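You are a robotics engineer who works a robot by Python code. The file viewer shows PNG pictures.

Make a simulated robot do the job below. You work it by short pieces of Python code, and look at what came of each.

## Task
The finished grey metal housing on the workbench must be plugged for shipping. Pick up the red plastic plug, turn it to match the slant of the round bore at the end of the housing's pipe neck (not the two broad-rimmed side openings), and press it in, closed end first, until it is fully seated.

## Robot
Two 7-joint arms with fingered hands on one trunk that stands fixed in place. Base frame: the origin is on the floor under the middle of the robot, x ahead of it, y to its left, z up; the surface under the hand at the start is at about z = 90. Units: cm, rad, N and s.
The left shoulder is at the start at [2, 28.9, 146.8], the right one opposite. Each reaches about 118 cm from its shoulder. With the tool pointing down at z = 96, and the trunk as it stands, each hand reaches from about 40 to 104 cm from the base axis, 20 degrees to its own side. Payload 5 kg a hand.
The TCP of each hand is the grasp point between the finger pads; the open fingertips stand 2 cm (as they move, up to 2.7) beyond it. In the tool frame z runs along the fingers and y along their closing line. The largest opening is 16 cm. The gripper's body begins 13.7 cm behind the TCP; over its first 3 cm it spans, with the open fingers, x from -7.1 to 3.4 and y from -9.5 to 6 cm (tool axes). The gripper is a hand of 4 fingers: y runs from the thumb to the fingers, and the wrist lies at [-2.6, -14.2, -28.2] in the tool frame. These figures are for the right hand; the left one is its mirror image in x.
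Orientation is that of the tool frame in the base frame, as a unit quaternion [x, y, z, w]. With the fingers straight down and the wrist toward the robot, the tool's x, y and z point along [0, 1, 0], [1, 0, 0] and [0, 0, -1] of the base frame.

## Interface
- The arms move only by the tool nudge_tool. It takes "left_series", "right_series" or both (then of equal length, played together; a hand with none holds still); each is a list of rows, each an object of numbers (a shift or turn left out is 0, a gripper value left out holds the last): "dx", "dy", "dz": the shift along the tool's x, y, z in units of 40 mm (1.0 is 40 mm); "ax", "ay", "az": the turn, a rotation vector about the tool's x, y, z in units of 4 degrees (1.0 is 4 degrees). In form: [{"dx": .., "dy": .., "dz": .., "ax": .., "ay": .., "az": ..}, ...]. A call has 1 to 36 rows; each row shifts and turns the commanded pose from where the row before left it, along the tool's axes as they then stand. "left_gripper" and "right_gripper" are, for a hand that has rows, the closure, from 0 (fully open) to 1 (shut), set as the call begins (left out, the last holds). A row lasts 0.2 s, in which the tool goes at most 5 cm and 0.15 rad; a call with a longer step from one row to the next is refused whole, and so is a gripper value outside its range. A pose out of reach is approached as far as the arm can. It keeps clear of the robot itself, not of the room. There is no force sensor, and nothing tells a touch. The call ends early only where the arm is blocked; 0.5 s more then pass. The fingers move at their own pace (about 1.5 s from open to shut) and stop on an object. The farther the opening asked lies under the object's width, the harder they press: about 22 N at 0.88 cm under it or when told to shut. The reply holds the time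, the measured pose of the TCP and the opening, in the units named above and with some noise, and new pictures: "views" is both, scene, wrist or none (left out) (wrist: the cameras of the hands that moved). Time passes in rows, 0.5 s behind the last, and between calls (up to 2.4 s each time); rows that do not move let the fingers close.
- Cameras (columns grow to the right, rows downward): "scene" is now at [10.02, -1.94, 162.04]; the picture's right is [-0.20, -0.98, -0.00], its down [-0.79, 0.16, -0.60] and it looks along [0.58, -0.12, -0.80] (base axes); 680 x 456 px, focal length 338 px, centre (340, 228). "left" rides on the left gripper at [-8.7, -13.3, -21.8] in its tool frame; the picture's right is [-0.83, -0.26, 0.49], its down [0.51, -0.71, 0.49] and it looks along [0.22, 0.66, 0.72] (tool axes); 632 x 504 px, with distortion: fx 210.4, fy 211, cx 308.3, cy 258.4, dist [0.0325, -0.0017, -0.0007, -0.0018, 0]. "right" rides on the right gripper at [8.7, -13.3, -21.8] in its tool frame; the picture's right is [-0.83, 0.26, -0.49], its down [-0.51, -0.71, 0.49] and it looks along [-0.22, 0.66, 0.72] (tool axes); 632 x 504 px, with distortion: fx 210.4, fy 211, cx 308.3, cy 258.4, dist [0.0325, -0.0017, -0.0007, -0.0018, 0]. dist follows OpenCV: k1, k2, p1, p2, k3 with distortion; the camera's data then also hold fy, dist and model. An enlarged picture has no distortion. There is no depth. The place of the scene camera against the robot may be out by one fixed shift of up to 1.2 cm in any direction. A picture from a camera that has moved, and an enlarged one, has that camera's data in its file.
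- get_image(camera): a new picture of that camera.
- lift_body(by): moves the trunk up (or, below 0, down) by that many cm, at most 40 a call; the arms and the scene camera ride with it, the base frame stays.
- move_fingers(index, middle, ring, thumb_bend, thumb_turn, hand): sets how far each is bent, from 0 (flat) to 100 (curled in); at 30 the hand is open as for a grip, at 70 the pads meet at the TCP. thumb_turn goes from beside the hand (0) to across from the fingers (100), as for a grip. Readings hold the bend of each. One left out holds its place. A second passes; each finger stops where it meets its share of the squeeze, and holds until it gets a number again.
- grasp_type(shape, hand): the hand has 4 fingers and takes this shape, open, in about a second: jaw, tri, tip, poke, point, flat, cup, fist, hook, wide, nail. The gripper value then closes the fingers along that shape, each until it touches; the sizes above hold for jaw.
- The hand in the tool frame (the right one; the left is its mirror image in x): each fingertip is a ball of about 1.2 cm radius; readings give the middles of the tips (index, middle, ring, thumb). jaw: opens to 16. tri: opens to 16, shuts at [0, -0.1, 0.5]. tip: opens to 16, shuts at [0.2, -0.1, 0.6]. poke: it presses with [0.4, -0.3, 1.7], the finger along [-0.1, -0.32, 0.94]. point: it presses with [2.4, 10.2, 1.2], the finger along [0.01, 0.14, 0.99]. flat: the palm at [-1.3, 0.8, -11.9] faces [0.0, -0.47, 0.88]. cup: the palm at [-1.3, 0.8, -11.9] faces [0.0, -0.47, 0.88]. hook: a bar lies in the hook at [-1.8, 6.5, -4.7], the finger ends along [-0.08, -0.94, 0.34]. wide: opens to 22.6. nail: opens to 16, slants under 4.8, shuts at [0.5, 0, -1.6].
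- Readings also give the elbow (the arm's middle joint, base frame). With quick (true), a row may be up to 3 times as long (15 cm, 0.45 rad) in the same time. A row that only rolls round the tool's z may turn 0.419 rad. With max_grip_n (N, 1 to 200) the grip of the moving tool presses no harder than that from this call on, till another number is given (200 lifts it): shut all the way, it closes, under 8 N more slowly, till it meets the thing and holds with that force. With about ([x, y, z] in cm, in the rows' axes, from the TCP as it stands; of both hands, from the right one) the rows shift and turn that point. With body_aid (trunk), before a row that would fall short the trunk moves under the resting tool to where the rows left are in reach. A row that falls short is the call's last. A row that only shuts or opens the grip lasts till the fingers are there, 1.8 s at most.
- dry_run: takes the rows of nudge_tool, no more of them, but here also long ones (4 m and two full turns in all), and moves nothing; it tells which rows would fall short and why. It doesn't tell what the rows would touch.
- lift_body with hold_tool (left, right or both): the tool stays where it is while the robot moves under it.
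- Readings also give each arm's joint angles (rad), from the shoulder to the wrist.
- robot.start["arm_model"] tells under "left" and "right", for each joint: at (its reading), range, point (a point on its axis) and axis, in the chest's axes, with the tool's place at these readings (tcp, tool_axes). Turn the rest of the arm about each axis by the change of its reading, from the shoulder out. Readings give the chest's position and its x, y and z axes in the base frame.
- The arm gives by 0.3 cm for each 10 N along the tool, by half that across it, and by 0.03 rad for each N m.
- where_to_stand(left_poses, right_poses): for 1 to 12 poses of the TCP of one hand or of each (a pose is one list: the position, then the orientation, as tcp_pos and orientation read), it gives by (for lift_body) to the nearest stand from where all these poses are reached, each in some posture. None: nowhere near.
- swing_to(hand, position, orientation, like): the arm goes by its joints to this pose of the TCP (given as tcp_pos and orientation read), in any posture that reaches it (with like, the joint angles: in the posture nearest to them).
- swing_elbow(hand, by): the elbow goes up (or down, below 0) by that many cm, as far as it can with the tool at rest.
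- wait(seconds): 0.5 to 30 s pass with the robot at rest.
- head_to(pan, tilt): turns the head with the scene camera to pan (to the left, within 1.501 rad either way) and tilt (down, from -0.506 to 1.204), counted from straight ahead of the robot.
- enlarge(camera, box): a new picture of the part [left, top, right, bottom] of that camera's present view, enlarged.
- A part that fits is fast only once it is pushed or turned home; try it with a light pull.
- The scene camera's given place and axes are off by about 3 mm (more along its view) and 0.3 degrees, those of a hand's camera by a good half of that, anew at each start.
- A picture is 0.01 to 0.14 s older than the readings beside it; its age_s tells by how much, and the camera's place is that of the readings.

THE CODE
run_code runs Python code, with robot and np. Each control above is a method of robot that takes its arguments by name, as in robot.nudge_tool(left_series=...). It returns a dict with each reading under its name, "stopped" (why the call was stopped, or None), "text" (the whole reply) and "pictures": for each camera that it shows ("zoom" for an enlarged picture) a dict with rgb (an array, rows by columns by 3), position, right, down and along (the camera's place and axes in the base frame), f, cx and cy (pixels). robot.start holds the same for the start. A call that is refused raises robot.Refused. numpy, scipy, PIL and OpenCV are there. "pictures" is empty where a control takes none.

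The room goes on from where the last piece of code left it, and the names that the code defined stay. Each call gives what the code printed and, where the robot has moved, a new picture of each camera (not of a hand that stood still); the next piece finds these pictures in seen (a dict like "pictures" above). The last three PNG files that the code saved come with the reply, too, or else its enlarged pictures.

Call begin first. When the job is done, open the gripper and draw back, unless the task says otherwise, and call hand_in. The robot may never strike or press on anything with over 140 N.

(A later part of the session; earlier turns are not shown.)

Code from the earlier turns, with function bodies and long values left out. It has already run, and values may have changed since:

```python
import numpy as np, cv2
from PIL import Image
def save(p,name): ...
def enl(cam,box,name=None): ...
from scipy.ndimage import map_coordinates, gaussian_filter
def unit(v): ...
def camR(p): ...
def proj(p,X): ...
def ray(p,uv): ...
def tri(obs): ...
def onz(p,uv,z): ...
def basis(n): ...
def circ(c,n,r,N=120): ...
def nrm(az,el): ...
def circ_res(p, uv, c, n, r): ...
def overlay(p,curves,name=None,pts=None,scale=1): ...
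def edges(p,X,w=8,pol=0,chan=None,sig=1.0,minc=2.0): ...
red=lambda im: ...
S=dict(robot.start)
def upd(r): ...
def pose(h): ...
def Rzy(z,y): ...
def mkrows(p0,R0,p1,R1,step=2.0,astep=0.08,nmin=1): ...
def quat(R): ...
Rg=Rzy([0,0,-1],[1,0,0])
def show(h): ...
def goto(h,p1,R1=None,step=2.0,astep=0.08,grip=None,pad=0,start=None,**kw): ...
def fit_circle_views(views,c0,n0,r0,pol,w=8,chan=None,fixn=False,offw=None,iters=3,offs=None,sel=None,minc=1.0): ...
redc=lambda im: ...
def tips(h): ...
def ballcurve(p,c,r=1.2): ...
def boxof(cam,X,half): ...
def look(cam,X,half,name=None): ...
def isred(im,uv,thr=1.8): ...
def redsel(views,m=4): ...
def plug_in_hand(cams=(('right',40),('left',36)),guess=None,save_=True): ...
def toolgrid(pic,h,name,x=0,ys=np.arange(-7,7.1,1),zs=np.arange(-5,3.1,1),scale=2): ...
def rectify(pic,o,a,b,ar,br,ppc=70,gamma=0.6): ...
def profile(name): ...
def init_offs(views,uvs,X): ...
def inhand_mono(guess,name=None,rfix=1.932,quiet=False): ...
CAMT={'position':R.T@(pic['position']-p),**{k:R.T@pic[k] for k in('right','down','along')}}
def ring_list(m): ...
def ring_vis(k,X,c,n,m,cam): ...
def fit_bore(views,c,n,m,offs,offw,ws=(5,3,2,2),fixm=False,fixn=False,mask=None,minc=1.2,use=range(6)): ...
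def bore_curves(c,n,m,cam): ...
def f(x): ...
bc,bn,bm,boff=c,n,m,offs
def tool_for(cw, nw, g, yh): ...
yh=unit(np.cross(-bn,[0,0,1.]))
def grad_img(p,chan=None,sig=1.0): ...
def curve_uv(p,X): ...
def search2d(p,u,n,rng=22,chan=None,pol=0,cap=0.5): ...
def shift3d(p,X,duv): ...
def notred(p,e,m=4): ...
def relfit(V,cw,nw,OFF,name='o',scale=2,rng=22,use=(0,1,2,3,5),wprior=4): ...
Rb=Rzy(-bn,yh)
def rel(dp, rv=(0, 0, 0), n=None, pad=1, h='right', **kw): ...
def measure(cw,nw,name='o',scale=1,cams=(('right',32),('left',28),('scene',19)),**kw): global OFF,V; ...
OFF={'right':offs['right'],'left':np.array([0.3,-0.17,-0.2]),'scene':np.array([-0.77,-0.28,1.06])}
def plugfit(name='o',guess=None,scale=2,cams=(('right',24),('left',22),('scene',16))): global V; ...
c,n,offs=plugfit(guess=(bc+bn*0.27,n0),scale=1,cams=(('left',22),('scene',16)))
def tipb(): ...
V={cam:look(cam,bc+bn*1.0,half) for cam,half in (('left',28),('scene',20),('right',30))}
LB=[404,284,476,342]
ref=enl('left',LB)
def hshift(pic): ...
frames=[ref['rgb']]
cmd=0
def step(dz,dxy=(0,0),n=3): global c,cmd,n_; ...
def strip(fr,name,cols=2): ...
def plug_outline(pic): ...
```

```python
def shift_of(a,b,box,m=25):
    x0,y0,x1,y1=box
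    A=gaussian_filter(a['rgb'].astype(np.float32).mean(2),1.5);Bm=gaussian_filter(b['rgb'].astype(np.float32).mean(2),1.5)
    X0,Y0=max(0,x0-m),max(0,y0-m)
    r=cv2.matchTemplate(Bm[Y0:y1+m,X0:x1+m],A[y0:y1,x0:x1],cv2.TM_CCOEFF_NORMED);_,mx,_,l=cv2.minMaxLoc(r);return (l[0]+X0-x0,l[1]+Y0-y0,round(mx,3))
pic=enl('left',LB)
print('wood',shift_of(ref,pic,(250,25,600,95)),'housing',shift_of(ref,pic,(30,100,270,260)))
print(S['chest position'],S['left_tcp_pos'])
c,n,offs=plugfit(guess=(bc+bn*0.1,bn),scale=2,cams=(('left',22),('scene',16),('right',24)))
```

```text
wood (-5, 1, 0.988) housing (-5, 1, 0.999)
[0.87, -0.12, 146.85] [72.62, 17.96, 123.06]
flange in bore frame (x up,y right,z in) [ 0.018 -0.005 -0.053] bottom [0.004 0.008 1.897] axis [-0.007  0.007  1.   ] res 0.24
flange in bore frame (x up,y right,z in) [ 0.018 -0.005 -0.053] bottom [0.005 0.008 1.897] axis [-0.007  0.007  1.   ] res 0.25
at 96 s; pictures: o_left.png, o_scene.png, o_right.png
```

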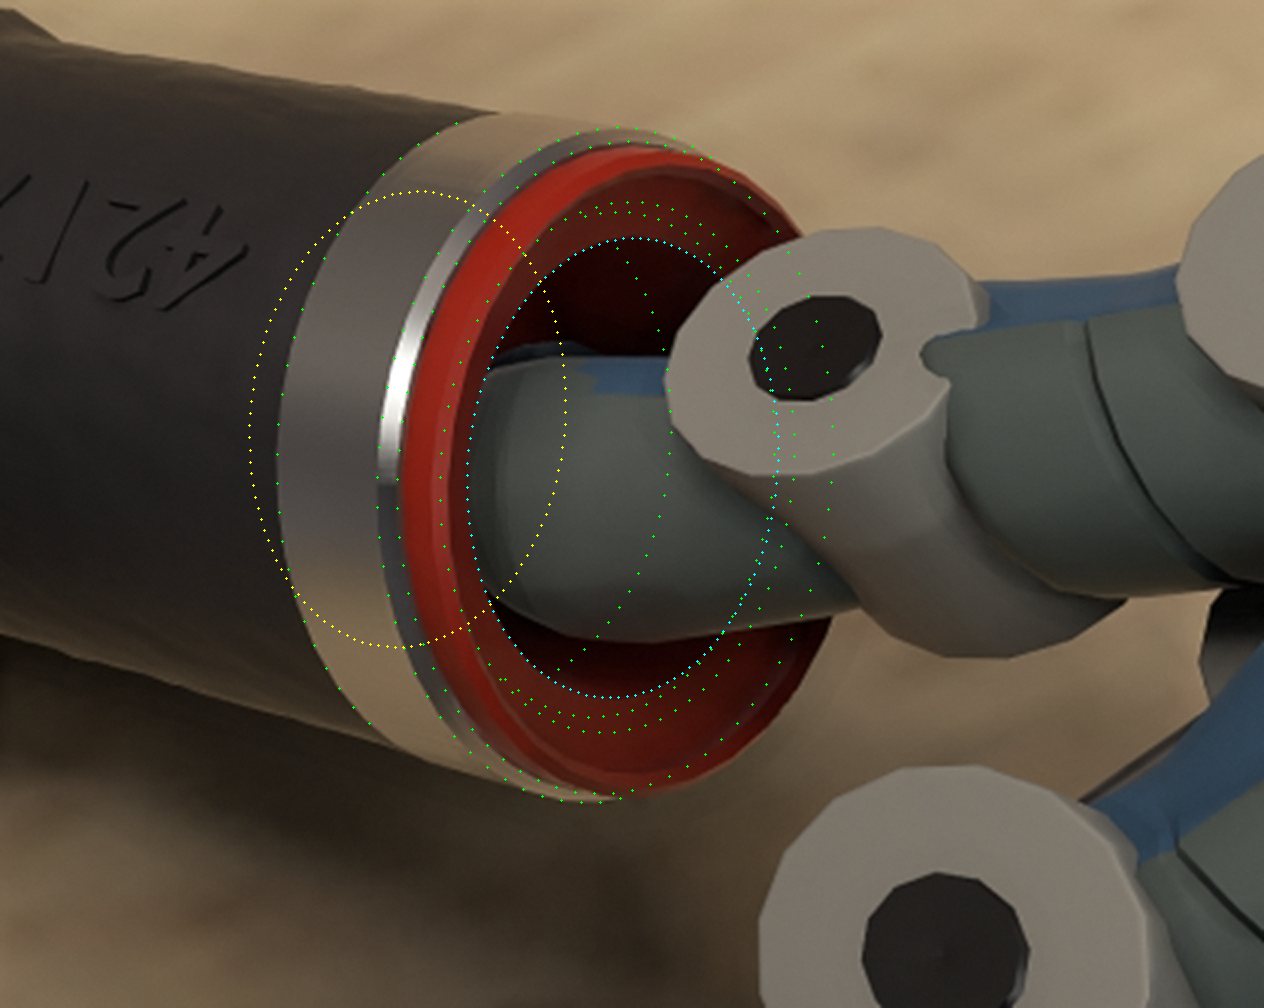

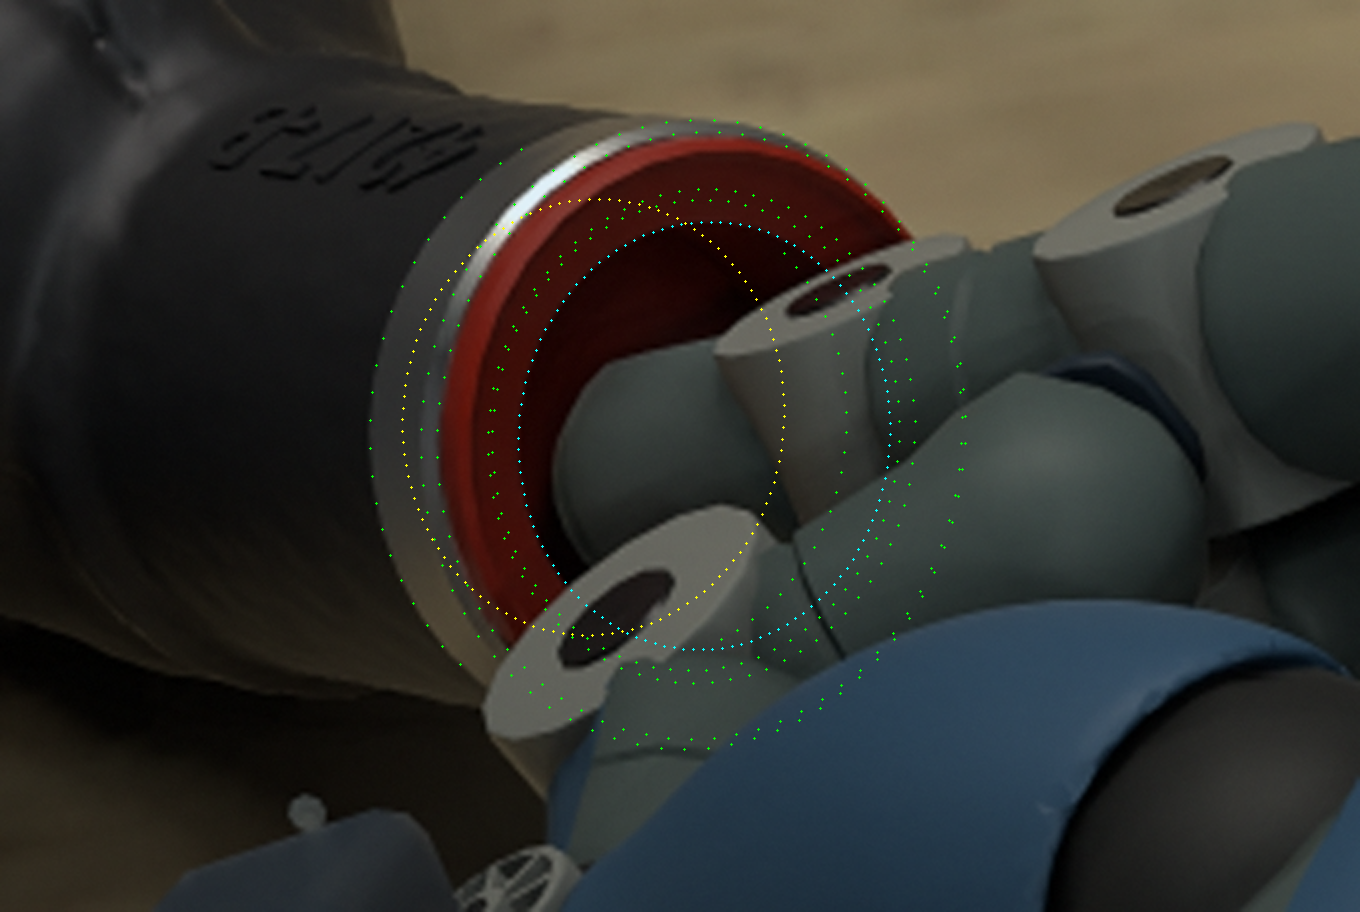

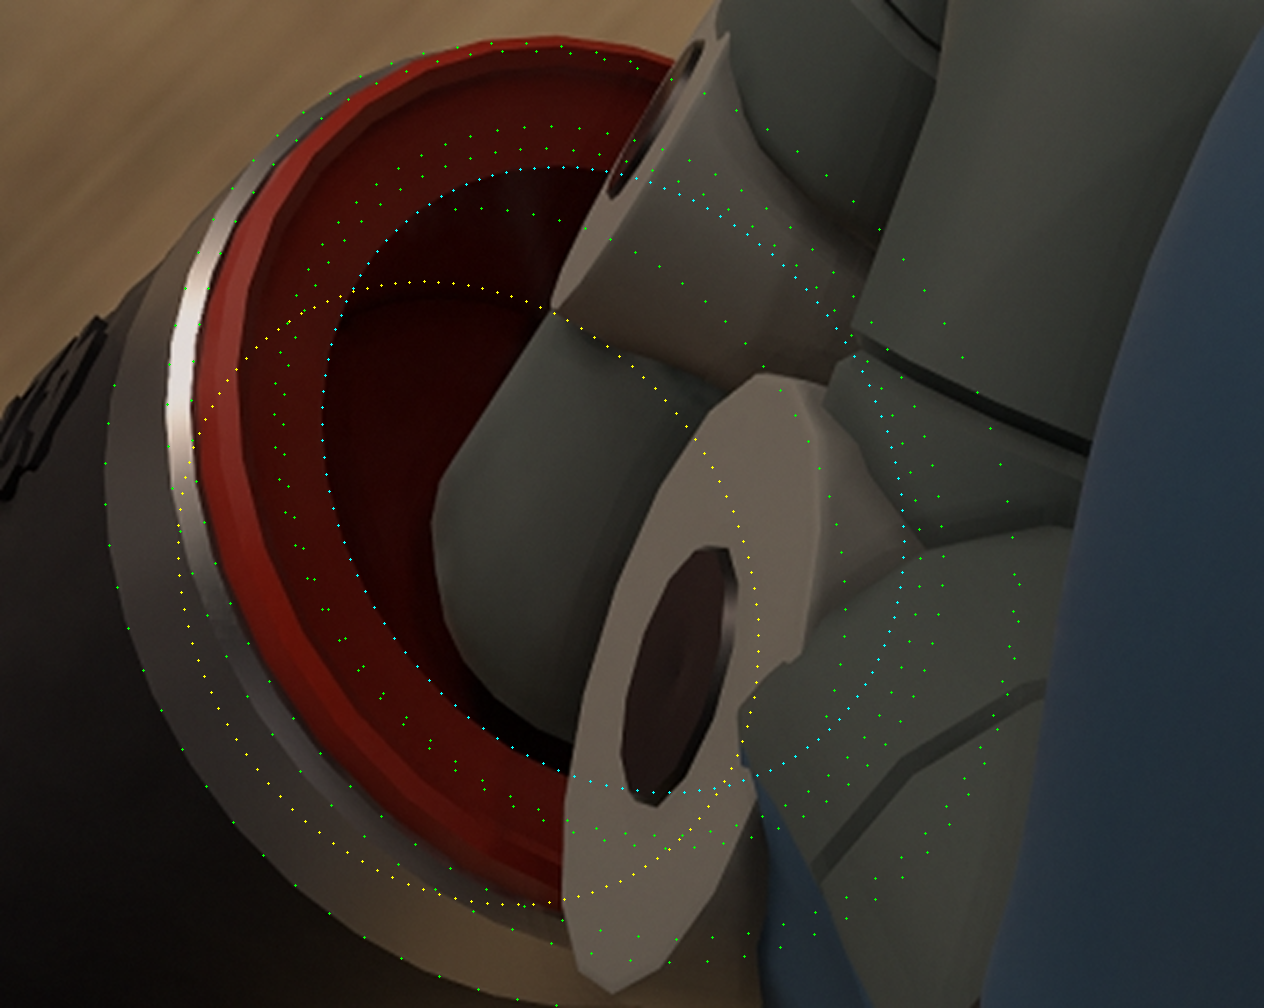

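```python
pic=step(0.35)
print('wood',shift_of(ref,pic,(250,25,600,95)),'housing',shift_of(ref,pic,(30,100,270,260)))
upd(robot.wait(seconds=0.6))
c,n,offs=plugfit(name=None,guess=(c,n),cams=(('left',22),('scene',16),('right',24)))
rel([0,0,-1.6],n=4,pad=0)
rel([0,0,-8],n=8,pad=1)
c,n,offs=plugfit(name=None,guess=(c,n),cams=(('left',22),('scene',16),('right',20)))
for k in V: save(V[k],'s_%s.png'%k)
```

```text
t 97.3 moved [ 0.099 -0.077  0.301] tcp in bore frame [-0.581 -0.062  0.193] open 0.0
  cmd 3.30 tip [-0.188  0.1    1.037] [0.57, 0.1, 0.55] housing px (-20, -14, 0.96)
wood (5, -5, 0.85) housing (-20, -14, 0.987)
flange in bore frame (x up,y right,z in) [ 0.012 -0.02  -0.031] bottom [ 0.005 -0.044  1.919] axis [-0.004 -0.012  1.   ] res 0.22
flange in bore frame (x up,y right,z in) [ 0.012 -0.02  -0.031] bottom [ 0.006 -0.044  1.919] axis [-0.003 -0.012  1.   ] res 0.22
t 99.3 moved [-0.189 -0.193 -0.691] tcp in bore frame [-0.744 -0.225 -0.655] open 0.0
t 101.6 moved [ 0.018 -0.182 -7.936] tcp in bore frame [-0.726 -0.406 -8.591] open 0.0
flange in bore frame (x up,y right,z in) [ 0.009 -0.024 -0.033] bottom [ 0.003 -0.048  1.916] axis [-0.003 -0.012  1.   ] res 0.23
flange in bore frame (x up,y right,z in) [ 0.01  -0.024 -0.034] bottom [ 0.003 -0.048  1.916] axis [-0.003 -0.012  1.   ] res 0.23
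at 102 s; pictures: scene, right, s_left.png, s_scene.png, s_right.png
```

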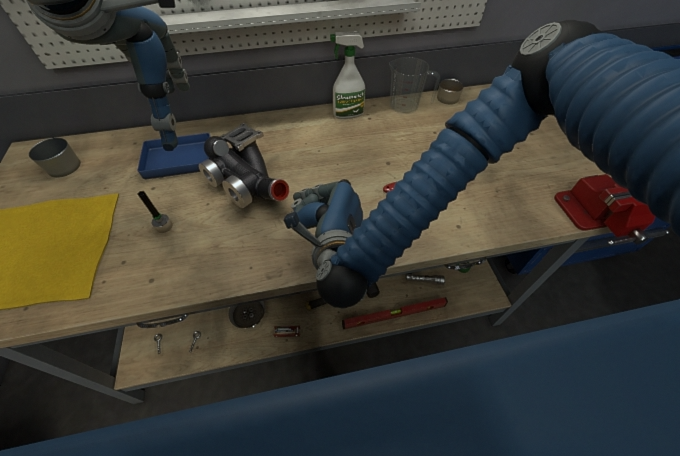

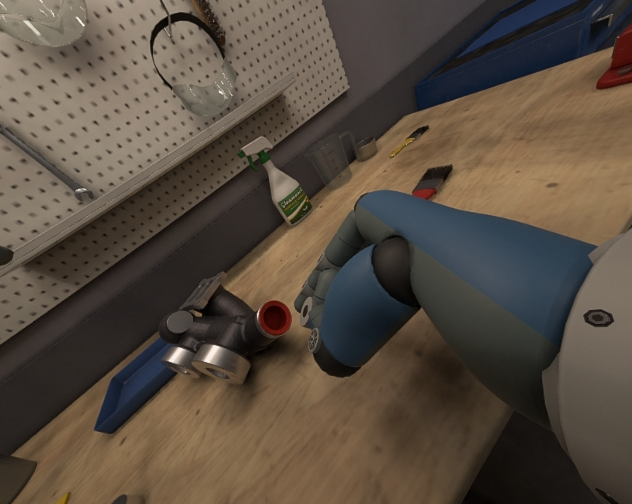

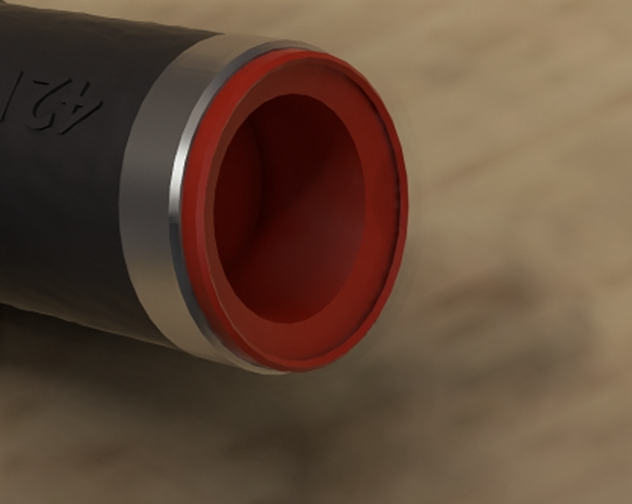

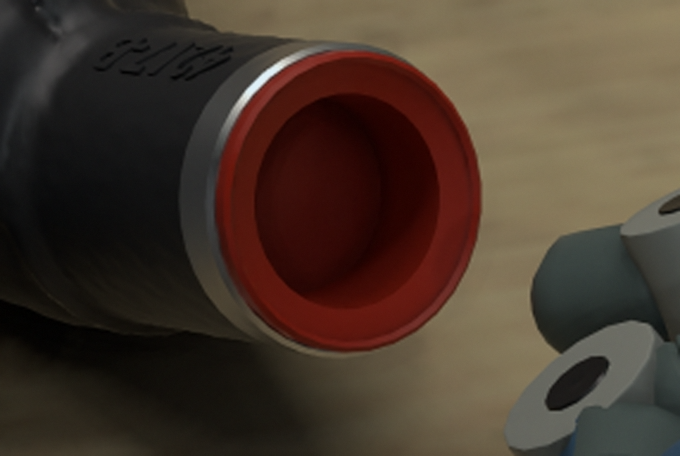

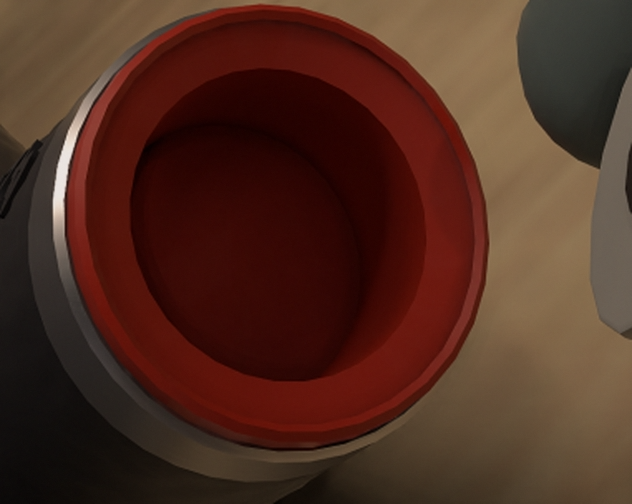

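```python
print({k:offs[k]-OFF[k] for k in offs})
dsh=np.mean([offs[k]-OFF[k] for k in offs],0);print('housing shift',dsh,np.linalg.norm(dsh))
bc0,bn0=bc.copy(),bn.copy()
s0=robot.start['pictures']['scene']; s1=robot.get_image(camera='scene')['pictures']['scene']
bc=bc+dsh*[1,1,0]
bn=unit(n); Rb=Rzy(-bn,yh); print(bc,bn,np.degrees(np.arccos(bn@bn0)))
upd(robot.grasp_type(shape='tri',hand='right'))
upd(robot.nudge_tool(right_series=[{}]*5,right_gripper=0.5));print(S['right_fingertips'],S['right_opening'])
p,R=pose('right'); cur=Rb.T@(p-bc); print(cur,Rb.T@R)
rel(np.array([0.15,0.05,-3.2])-cur,n=8,pad=2)
V={cam:look(cam,bc+bn*1.0,half) for cam,half in (('left',36),('scene',24),('right',40))}
for k in V: save(V[k],'s_%s.png'%k)
```

```text
{'left': array([0.52 , 0.028, 0.054]), 'scene': array([ 0.476, -0.017,  0.05 ]), 'right': array([-0.198,  0.097,  0.834])}
housing shift [0.266 0.036 0.313] 0.41216316337921194
[72.004  1.646 97.272] [-0.685 -0.54   0.489] 0.729832563363562
[[1.51, 5.14, 0.65], [-1.47, 5.16, 0.55], [-4.47, -1.13, -8.66], [0.0, -5.27, 0.6]] 7.99
[-0.872 -0.654 -8.792] [[ 1.     0.    -0.001]
 [-0.     1.     0.03 ]
 [ 0.001 -0.03   1.   ]]
t 107.6 moved [0.976 0.966 5.497] tcp in bore frame [ 0.104  0.313 -3.295] open 7.99
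at 108 s; pictures: scene, right, s_left.png, s_scene.png, s_right.png
```

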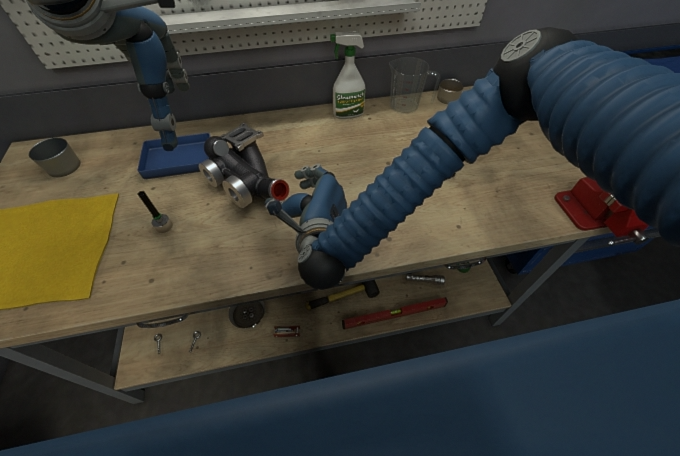

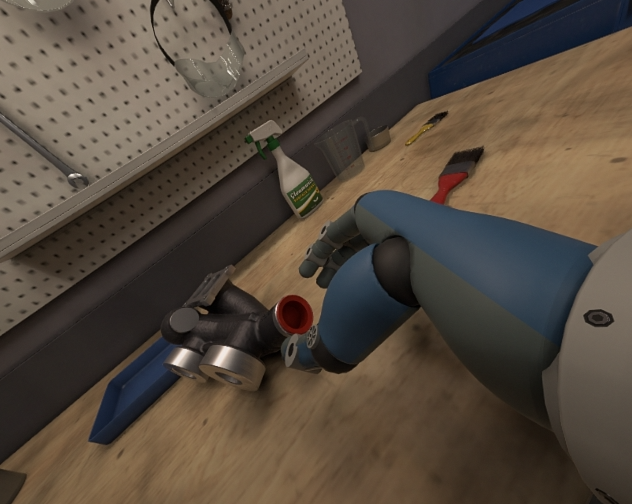

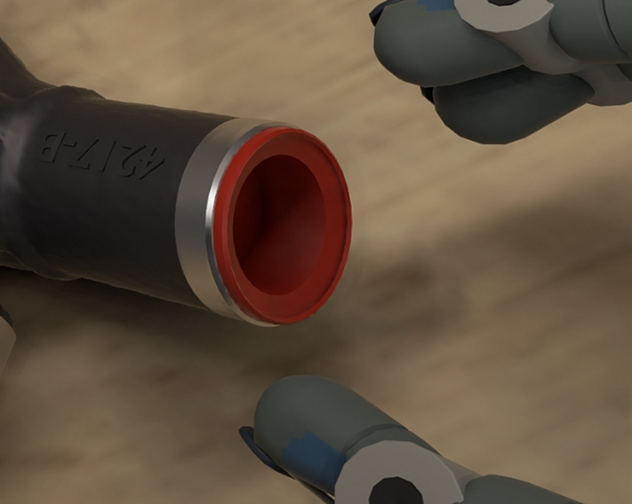

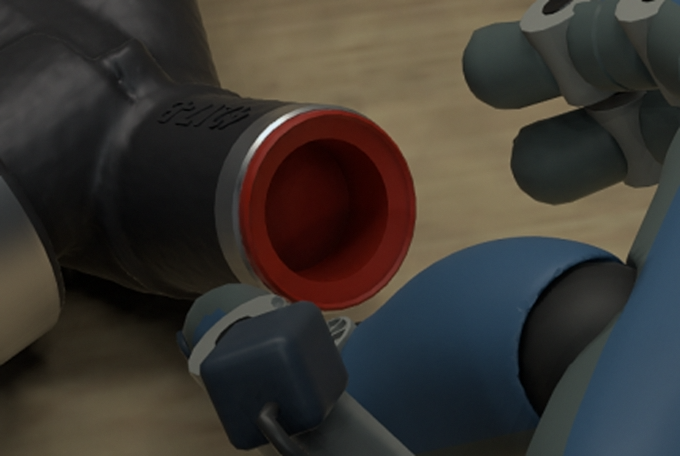

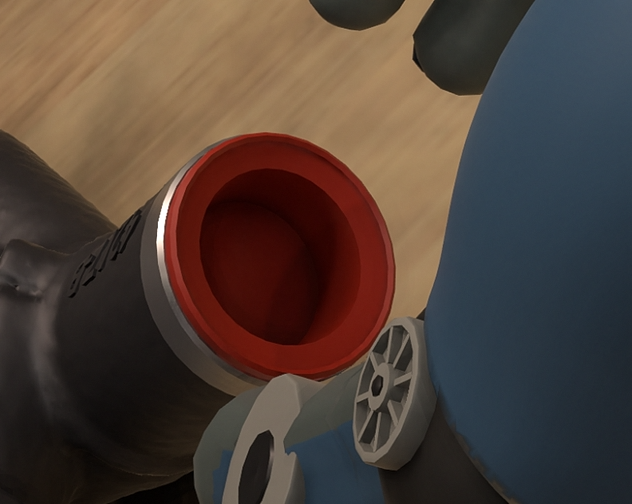

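```python
BOX=[262,283,332,339]
p,R=pose('right')
pic=enl('right',BOX)
pt=dict(pic);pt.update(CAMT)
c0=np.array([0,-0.3,3.0]); u,nn=curve_uv(pt,circ(c0,[0,0,-1],1.932,90))
c0=c0+shift3d(pt,c0,search2d(pt,u,nn,40,redc,+1,0.4))
gt=inhand_mono((c0,[0,0,-1]),'o.png')
dt=gt[0]-np.array([0.08,-0.1,1.0]);print(dt)
rel(Rb.T@R@dt,n=6,pad=2)
BOX=[266,280,336,336]
gt=inhand_mono(([0.08,-0.1,1.0],gt[1]),'o2.png')
z=look('left',bc+bn*0.5,28,'zl.png')
```

```text
t 107.6 open 7.99 c [ 0.215 -0.376  3.116] n [-0.001  0.032 -0.999] N 120 res 0.21
[ 0.135 -0.276  2.116]
t 109.3 moved [ 0.25  -0.191  2.249] tcp in bore frame [ 0.353  0.122 -1.045] open 7.99
t 109.3 open 7.99 c [-0.027  0.048  0.87 ] n [-0.001  0.033 -0.999] N 120 res 0.21
at 109 s; pictures: scene, right, o.png, o2.png, zl.png
```

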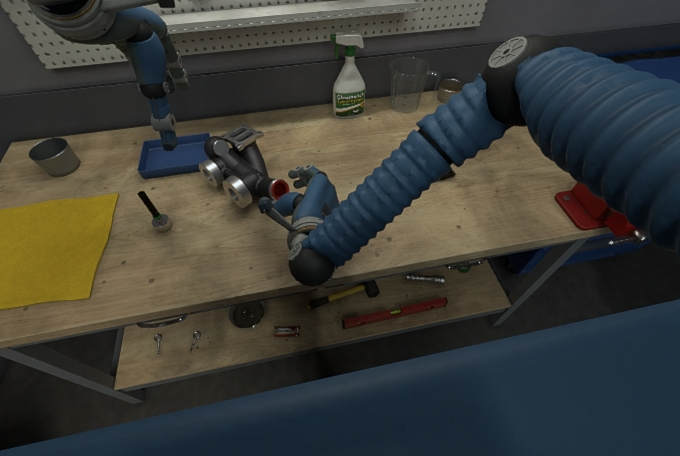

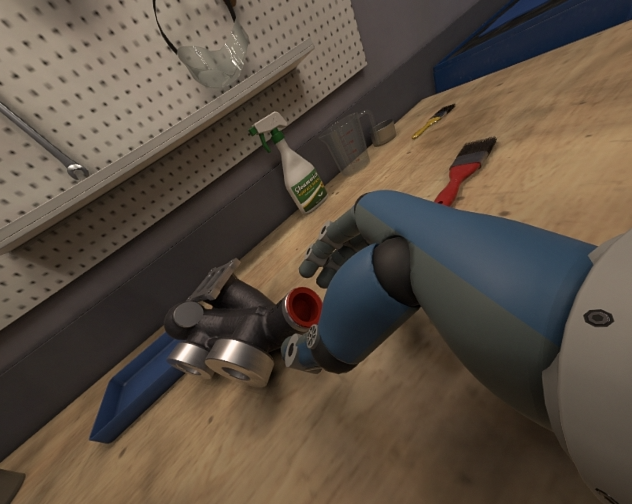

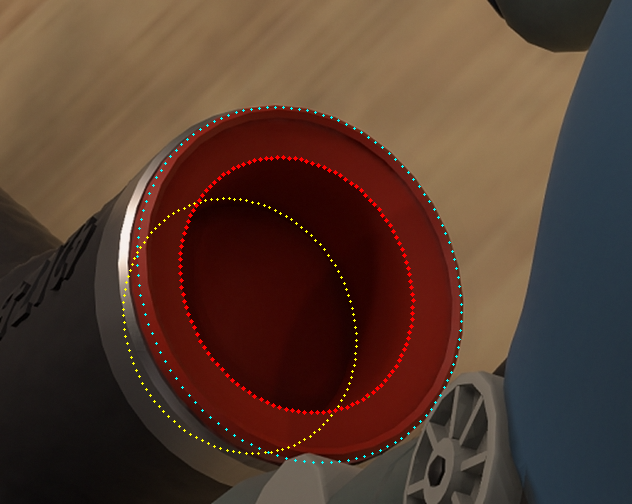

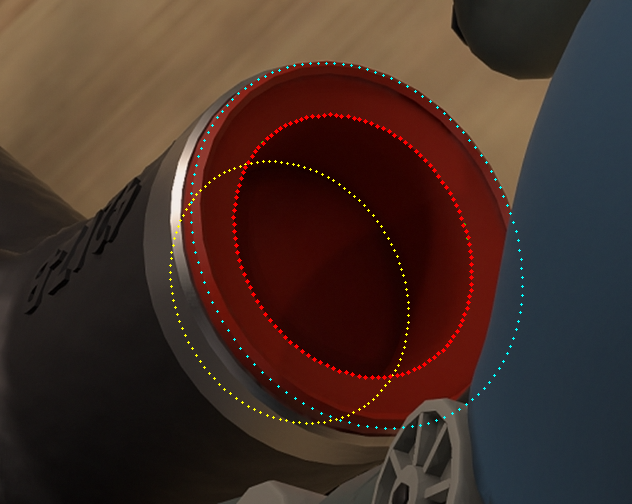

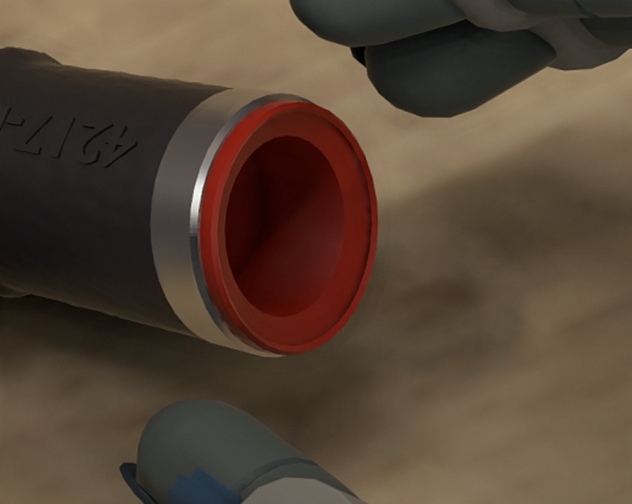

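```python
frames=[]
upd(robot.nudge_tool(right_series=[{}]*3,right_gripper=0.6))
upd(robot.nudge_tool(right_series=[{}]*3,right_gripper=1.0,max_grip_n=3));print(S['right_opening'],S['right_fingertips'])
pic=enl('left',LB);frames.append(pic['rgb'])
for i in range(3):
    rel([0,0,-0.3],n=3,pad=0)
    pic=enl('left',LB);frames.append(pic['rgb'])
    print(plug_outline(pic),hshift(pic),S['right_fingertips'])
strip(frames,'strip.png')
```

```text
4.68 [[1.45, 3.47, 0.56], [-1.5, 3.62, 0.59], [-4.49, -0.98, -9.4], [-0.02, -3.6, 0.33]]
t 113.3 moved [ 0.163 -0.02  -0.322] tcp in bore frame [ 0.444  0.039 -1.475] open 4.53
[(292, 426), (272, 440), (384, 386), None] (-15, -15, 0.96) [[1.45, 3.47, 0.56], [-1.41, 3.52, 0.51], [-4.47, -0.99, -9.53], [0.0, -3.46, 0.42]]
t 114.3 moved [-0.301 -0.025 -0.333] tcp in bore frame [ 0.143  0.014 -1.808] open 4.16
[(292, 425), (271, 440), None, None] (-15, -15, 0.96) [[1.56, 3.42, 0.58], [-1.55, 3.27, 0.62], [-4.47, -0.99, -9.53], [0.06, -3.25, 0.42]]
t 115.5 moved [ 0.092  0.087 -0.349] tcp in bore frame [ 0.235  0.101 -2.157] open 3.89
[(292, 424), (271, 440), None, None] (-16, -14, 0.96) [[1.51, 3.24, 0.6], [-1.5, 3.16, 0.63], [-4.47, -0.99, -9.53], [0.15, -3.03, 0.42]]
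at 116 s; pictures: scene, right, strip.png
```

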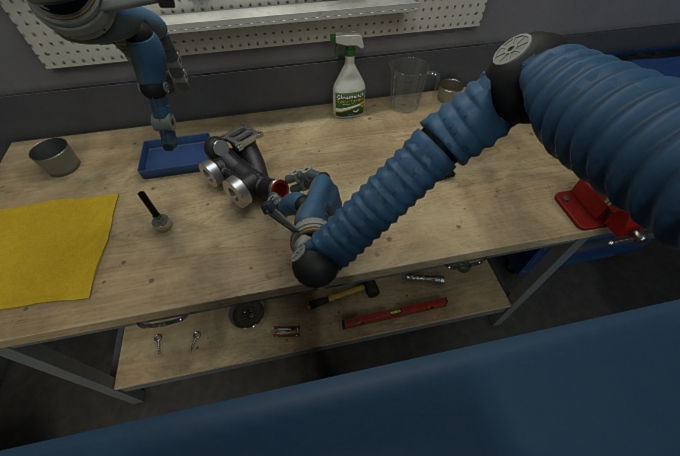

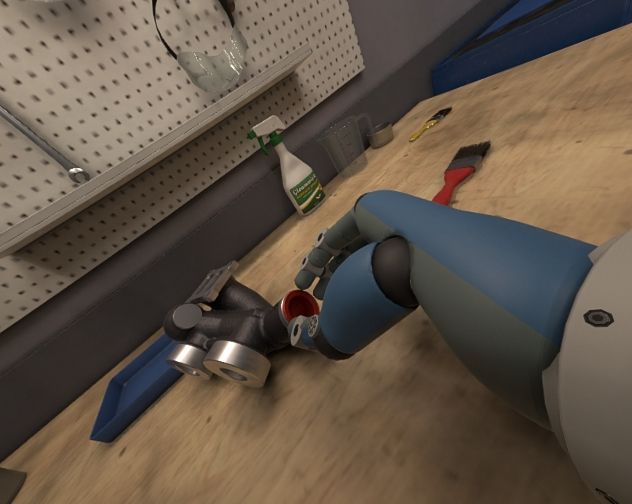

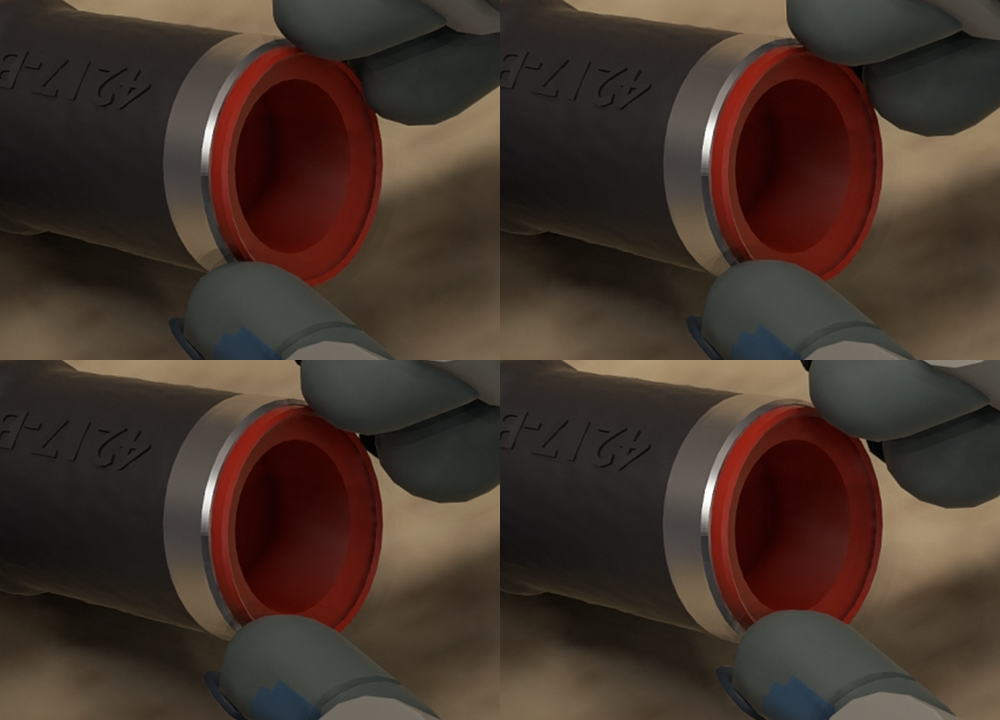

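```python
upd(robot.nudge_tool(right_series=[{}]*4,right_gripper=0.5))
rel([0,0,-9],n=9,pad=0)
upd(robot.nudge_tool(right_series=[{}]*4,right_gripper=0.0))
p,R=pose('right')
p3=np.array([62,-22,116.])
print(robot.dry_run(right_series=mkrows(p,R,p3,Rg,6,.25))['text'])
goto('right',p3,Rg,step=1.5,astep=0.07,pad=1)
upd(robot.wait(seconds=3))
OFF['right']=np.zeros(3);OFF['left']=OFF['left']+[0.25,0,0];OFF['scene']=OFF['scene']+[0.2,0,0]
c,n,offs=plugfit(name=None,guess=(bc+0.04*bn,bn),cams=(('left',24),('scene',17),('right',30)))
for k in V: save(V[k],'s_%s.png'%k)
```

```text
t 121.9 moved [-0.046  0.091 -8.946] tcp in bore frame [  0.203   0.163 -11.099] open 7.68
every row is in reach
right fingertips at the last pose, as now bent (base frame): [[71.1, -20.3, 115.5], [71.1, -23.3, 115.3], [60.8, -26.3, 124.7], [52.6, -21.8, 115.7]]
right err [0.19 0.06 0.06] rot err deg [ 0.243 -0.243  0.   ] open 15.44
flange in bore frame (x up,y right,z in) [ 0.014 -0.01  -0.038] bottom [ 0.012 -0.011  1.912] axis [-0.001 -0.001  1.   ] res 0.24
flange in bore frame (x up,y right,z in) [ 0.014 -0.01  -0.038] bottom [ 0.012 -0.011  1.912] axis [-0.001 -0.001  1.   ] res 0.24
at 136 s; pictures: scene, right, s_left.png, s_scene.png, s_right.png
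```

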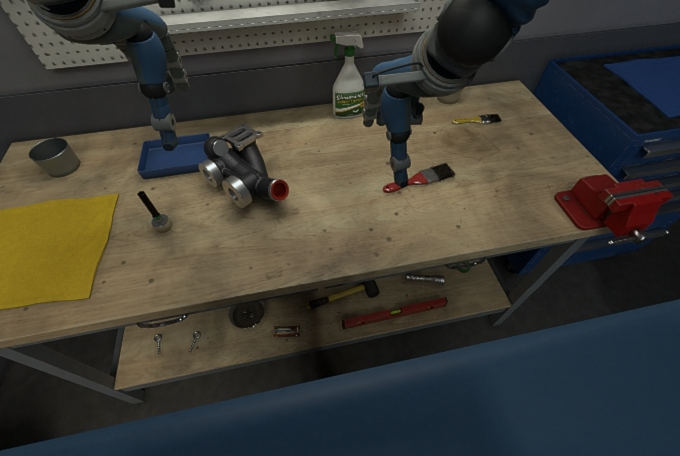

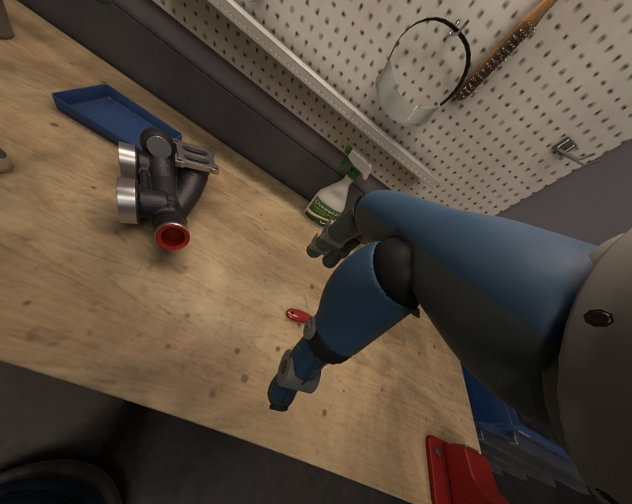

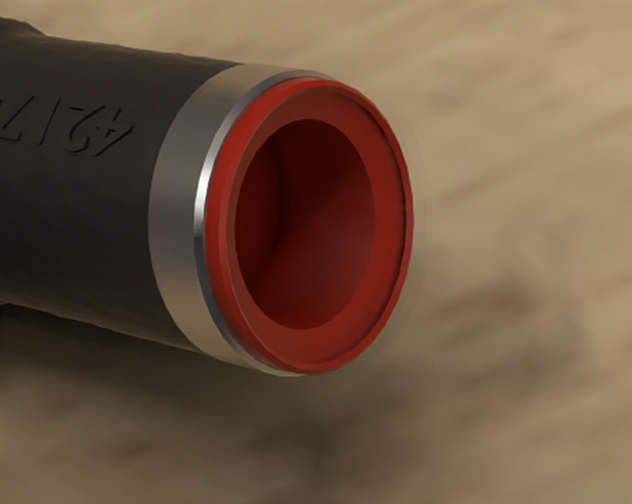

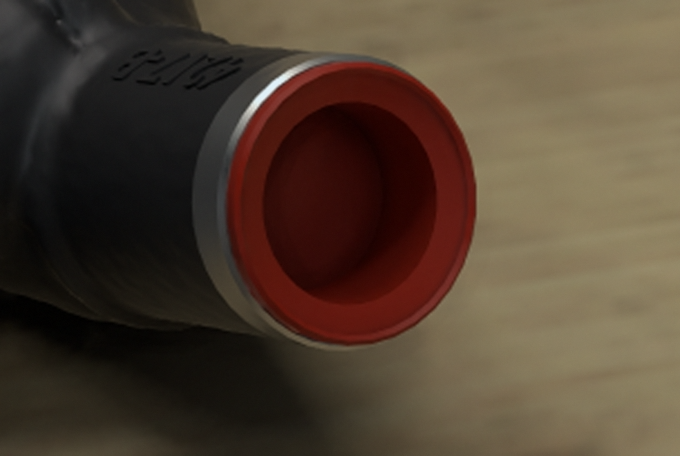

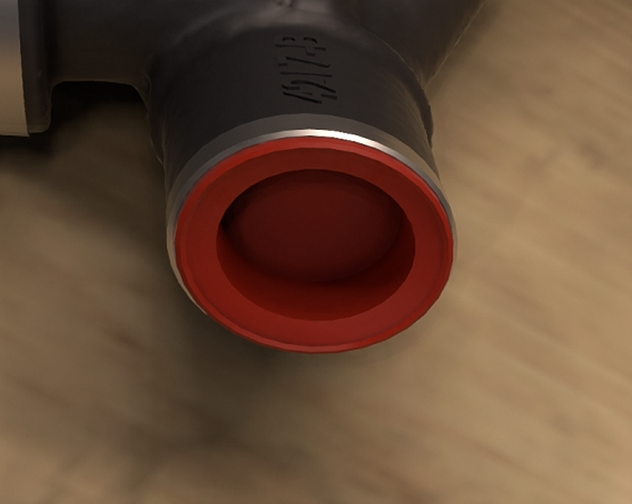

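Request:
hand_in()

```text
Handed in.
```

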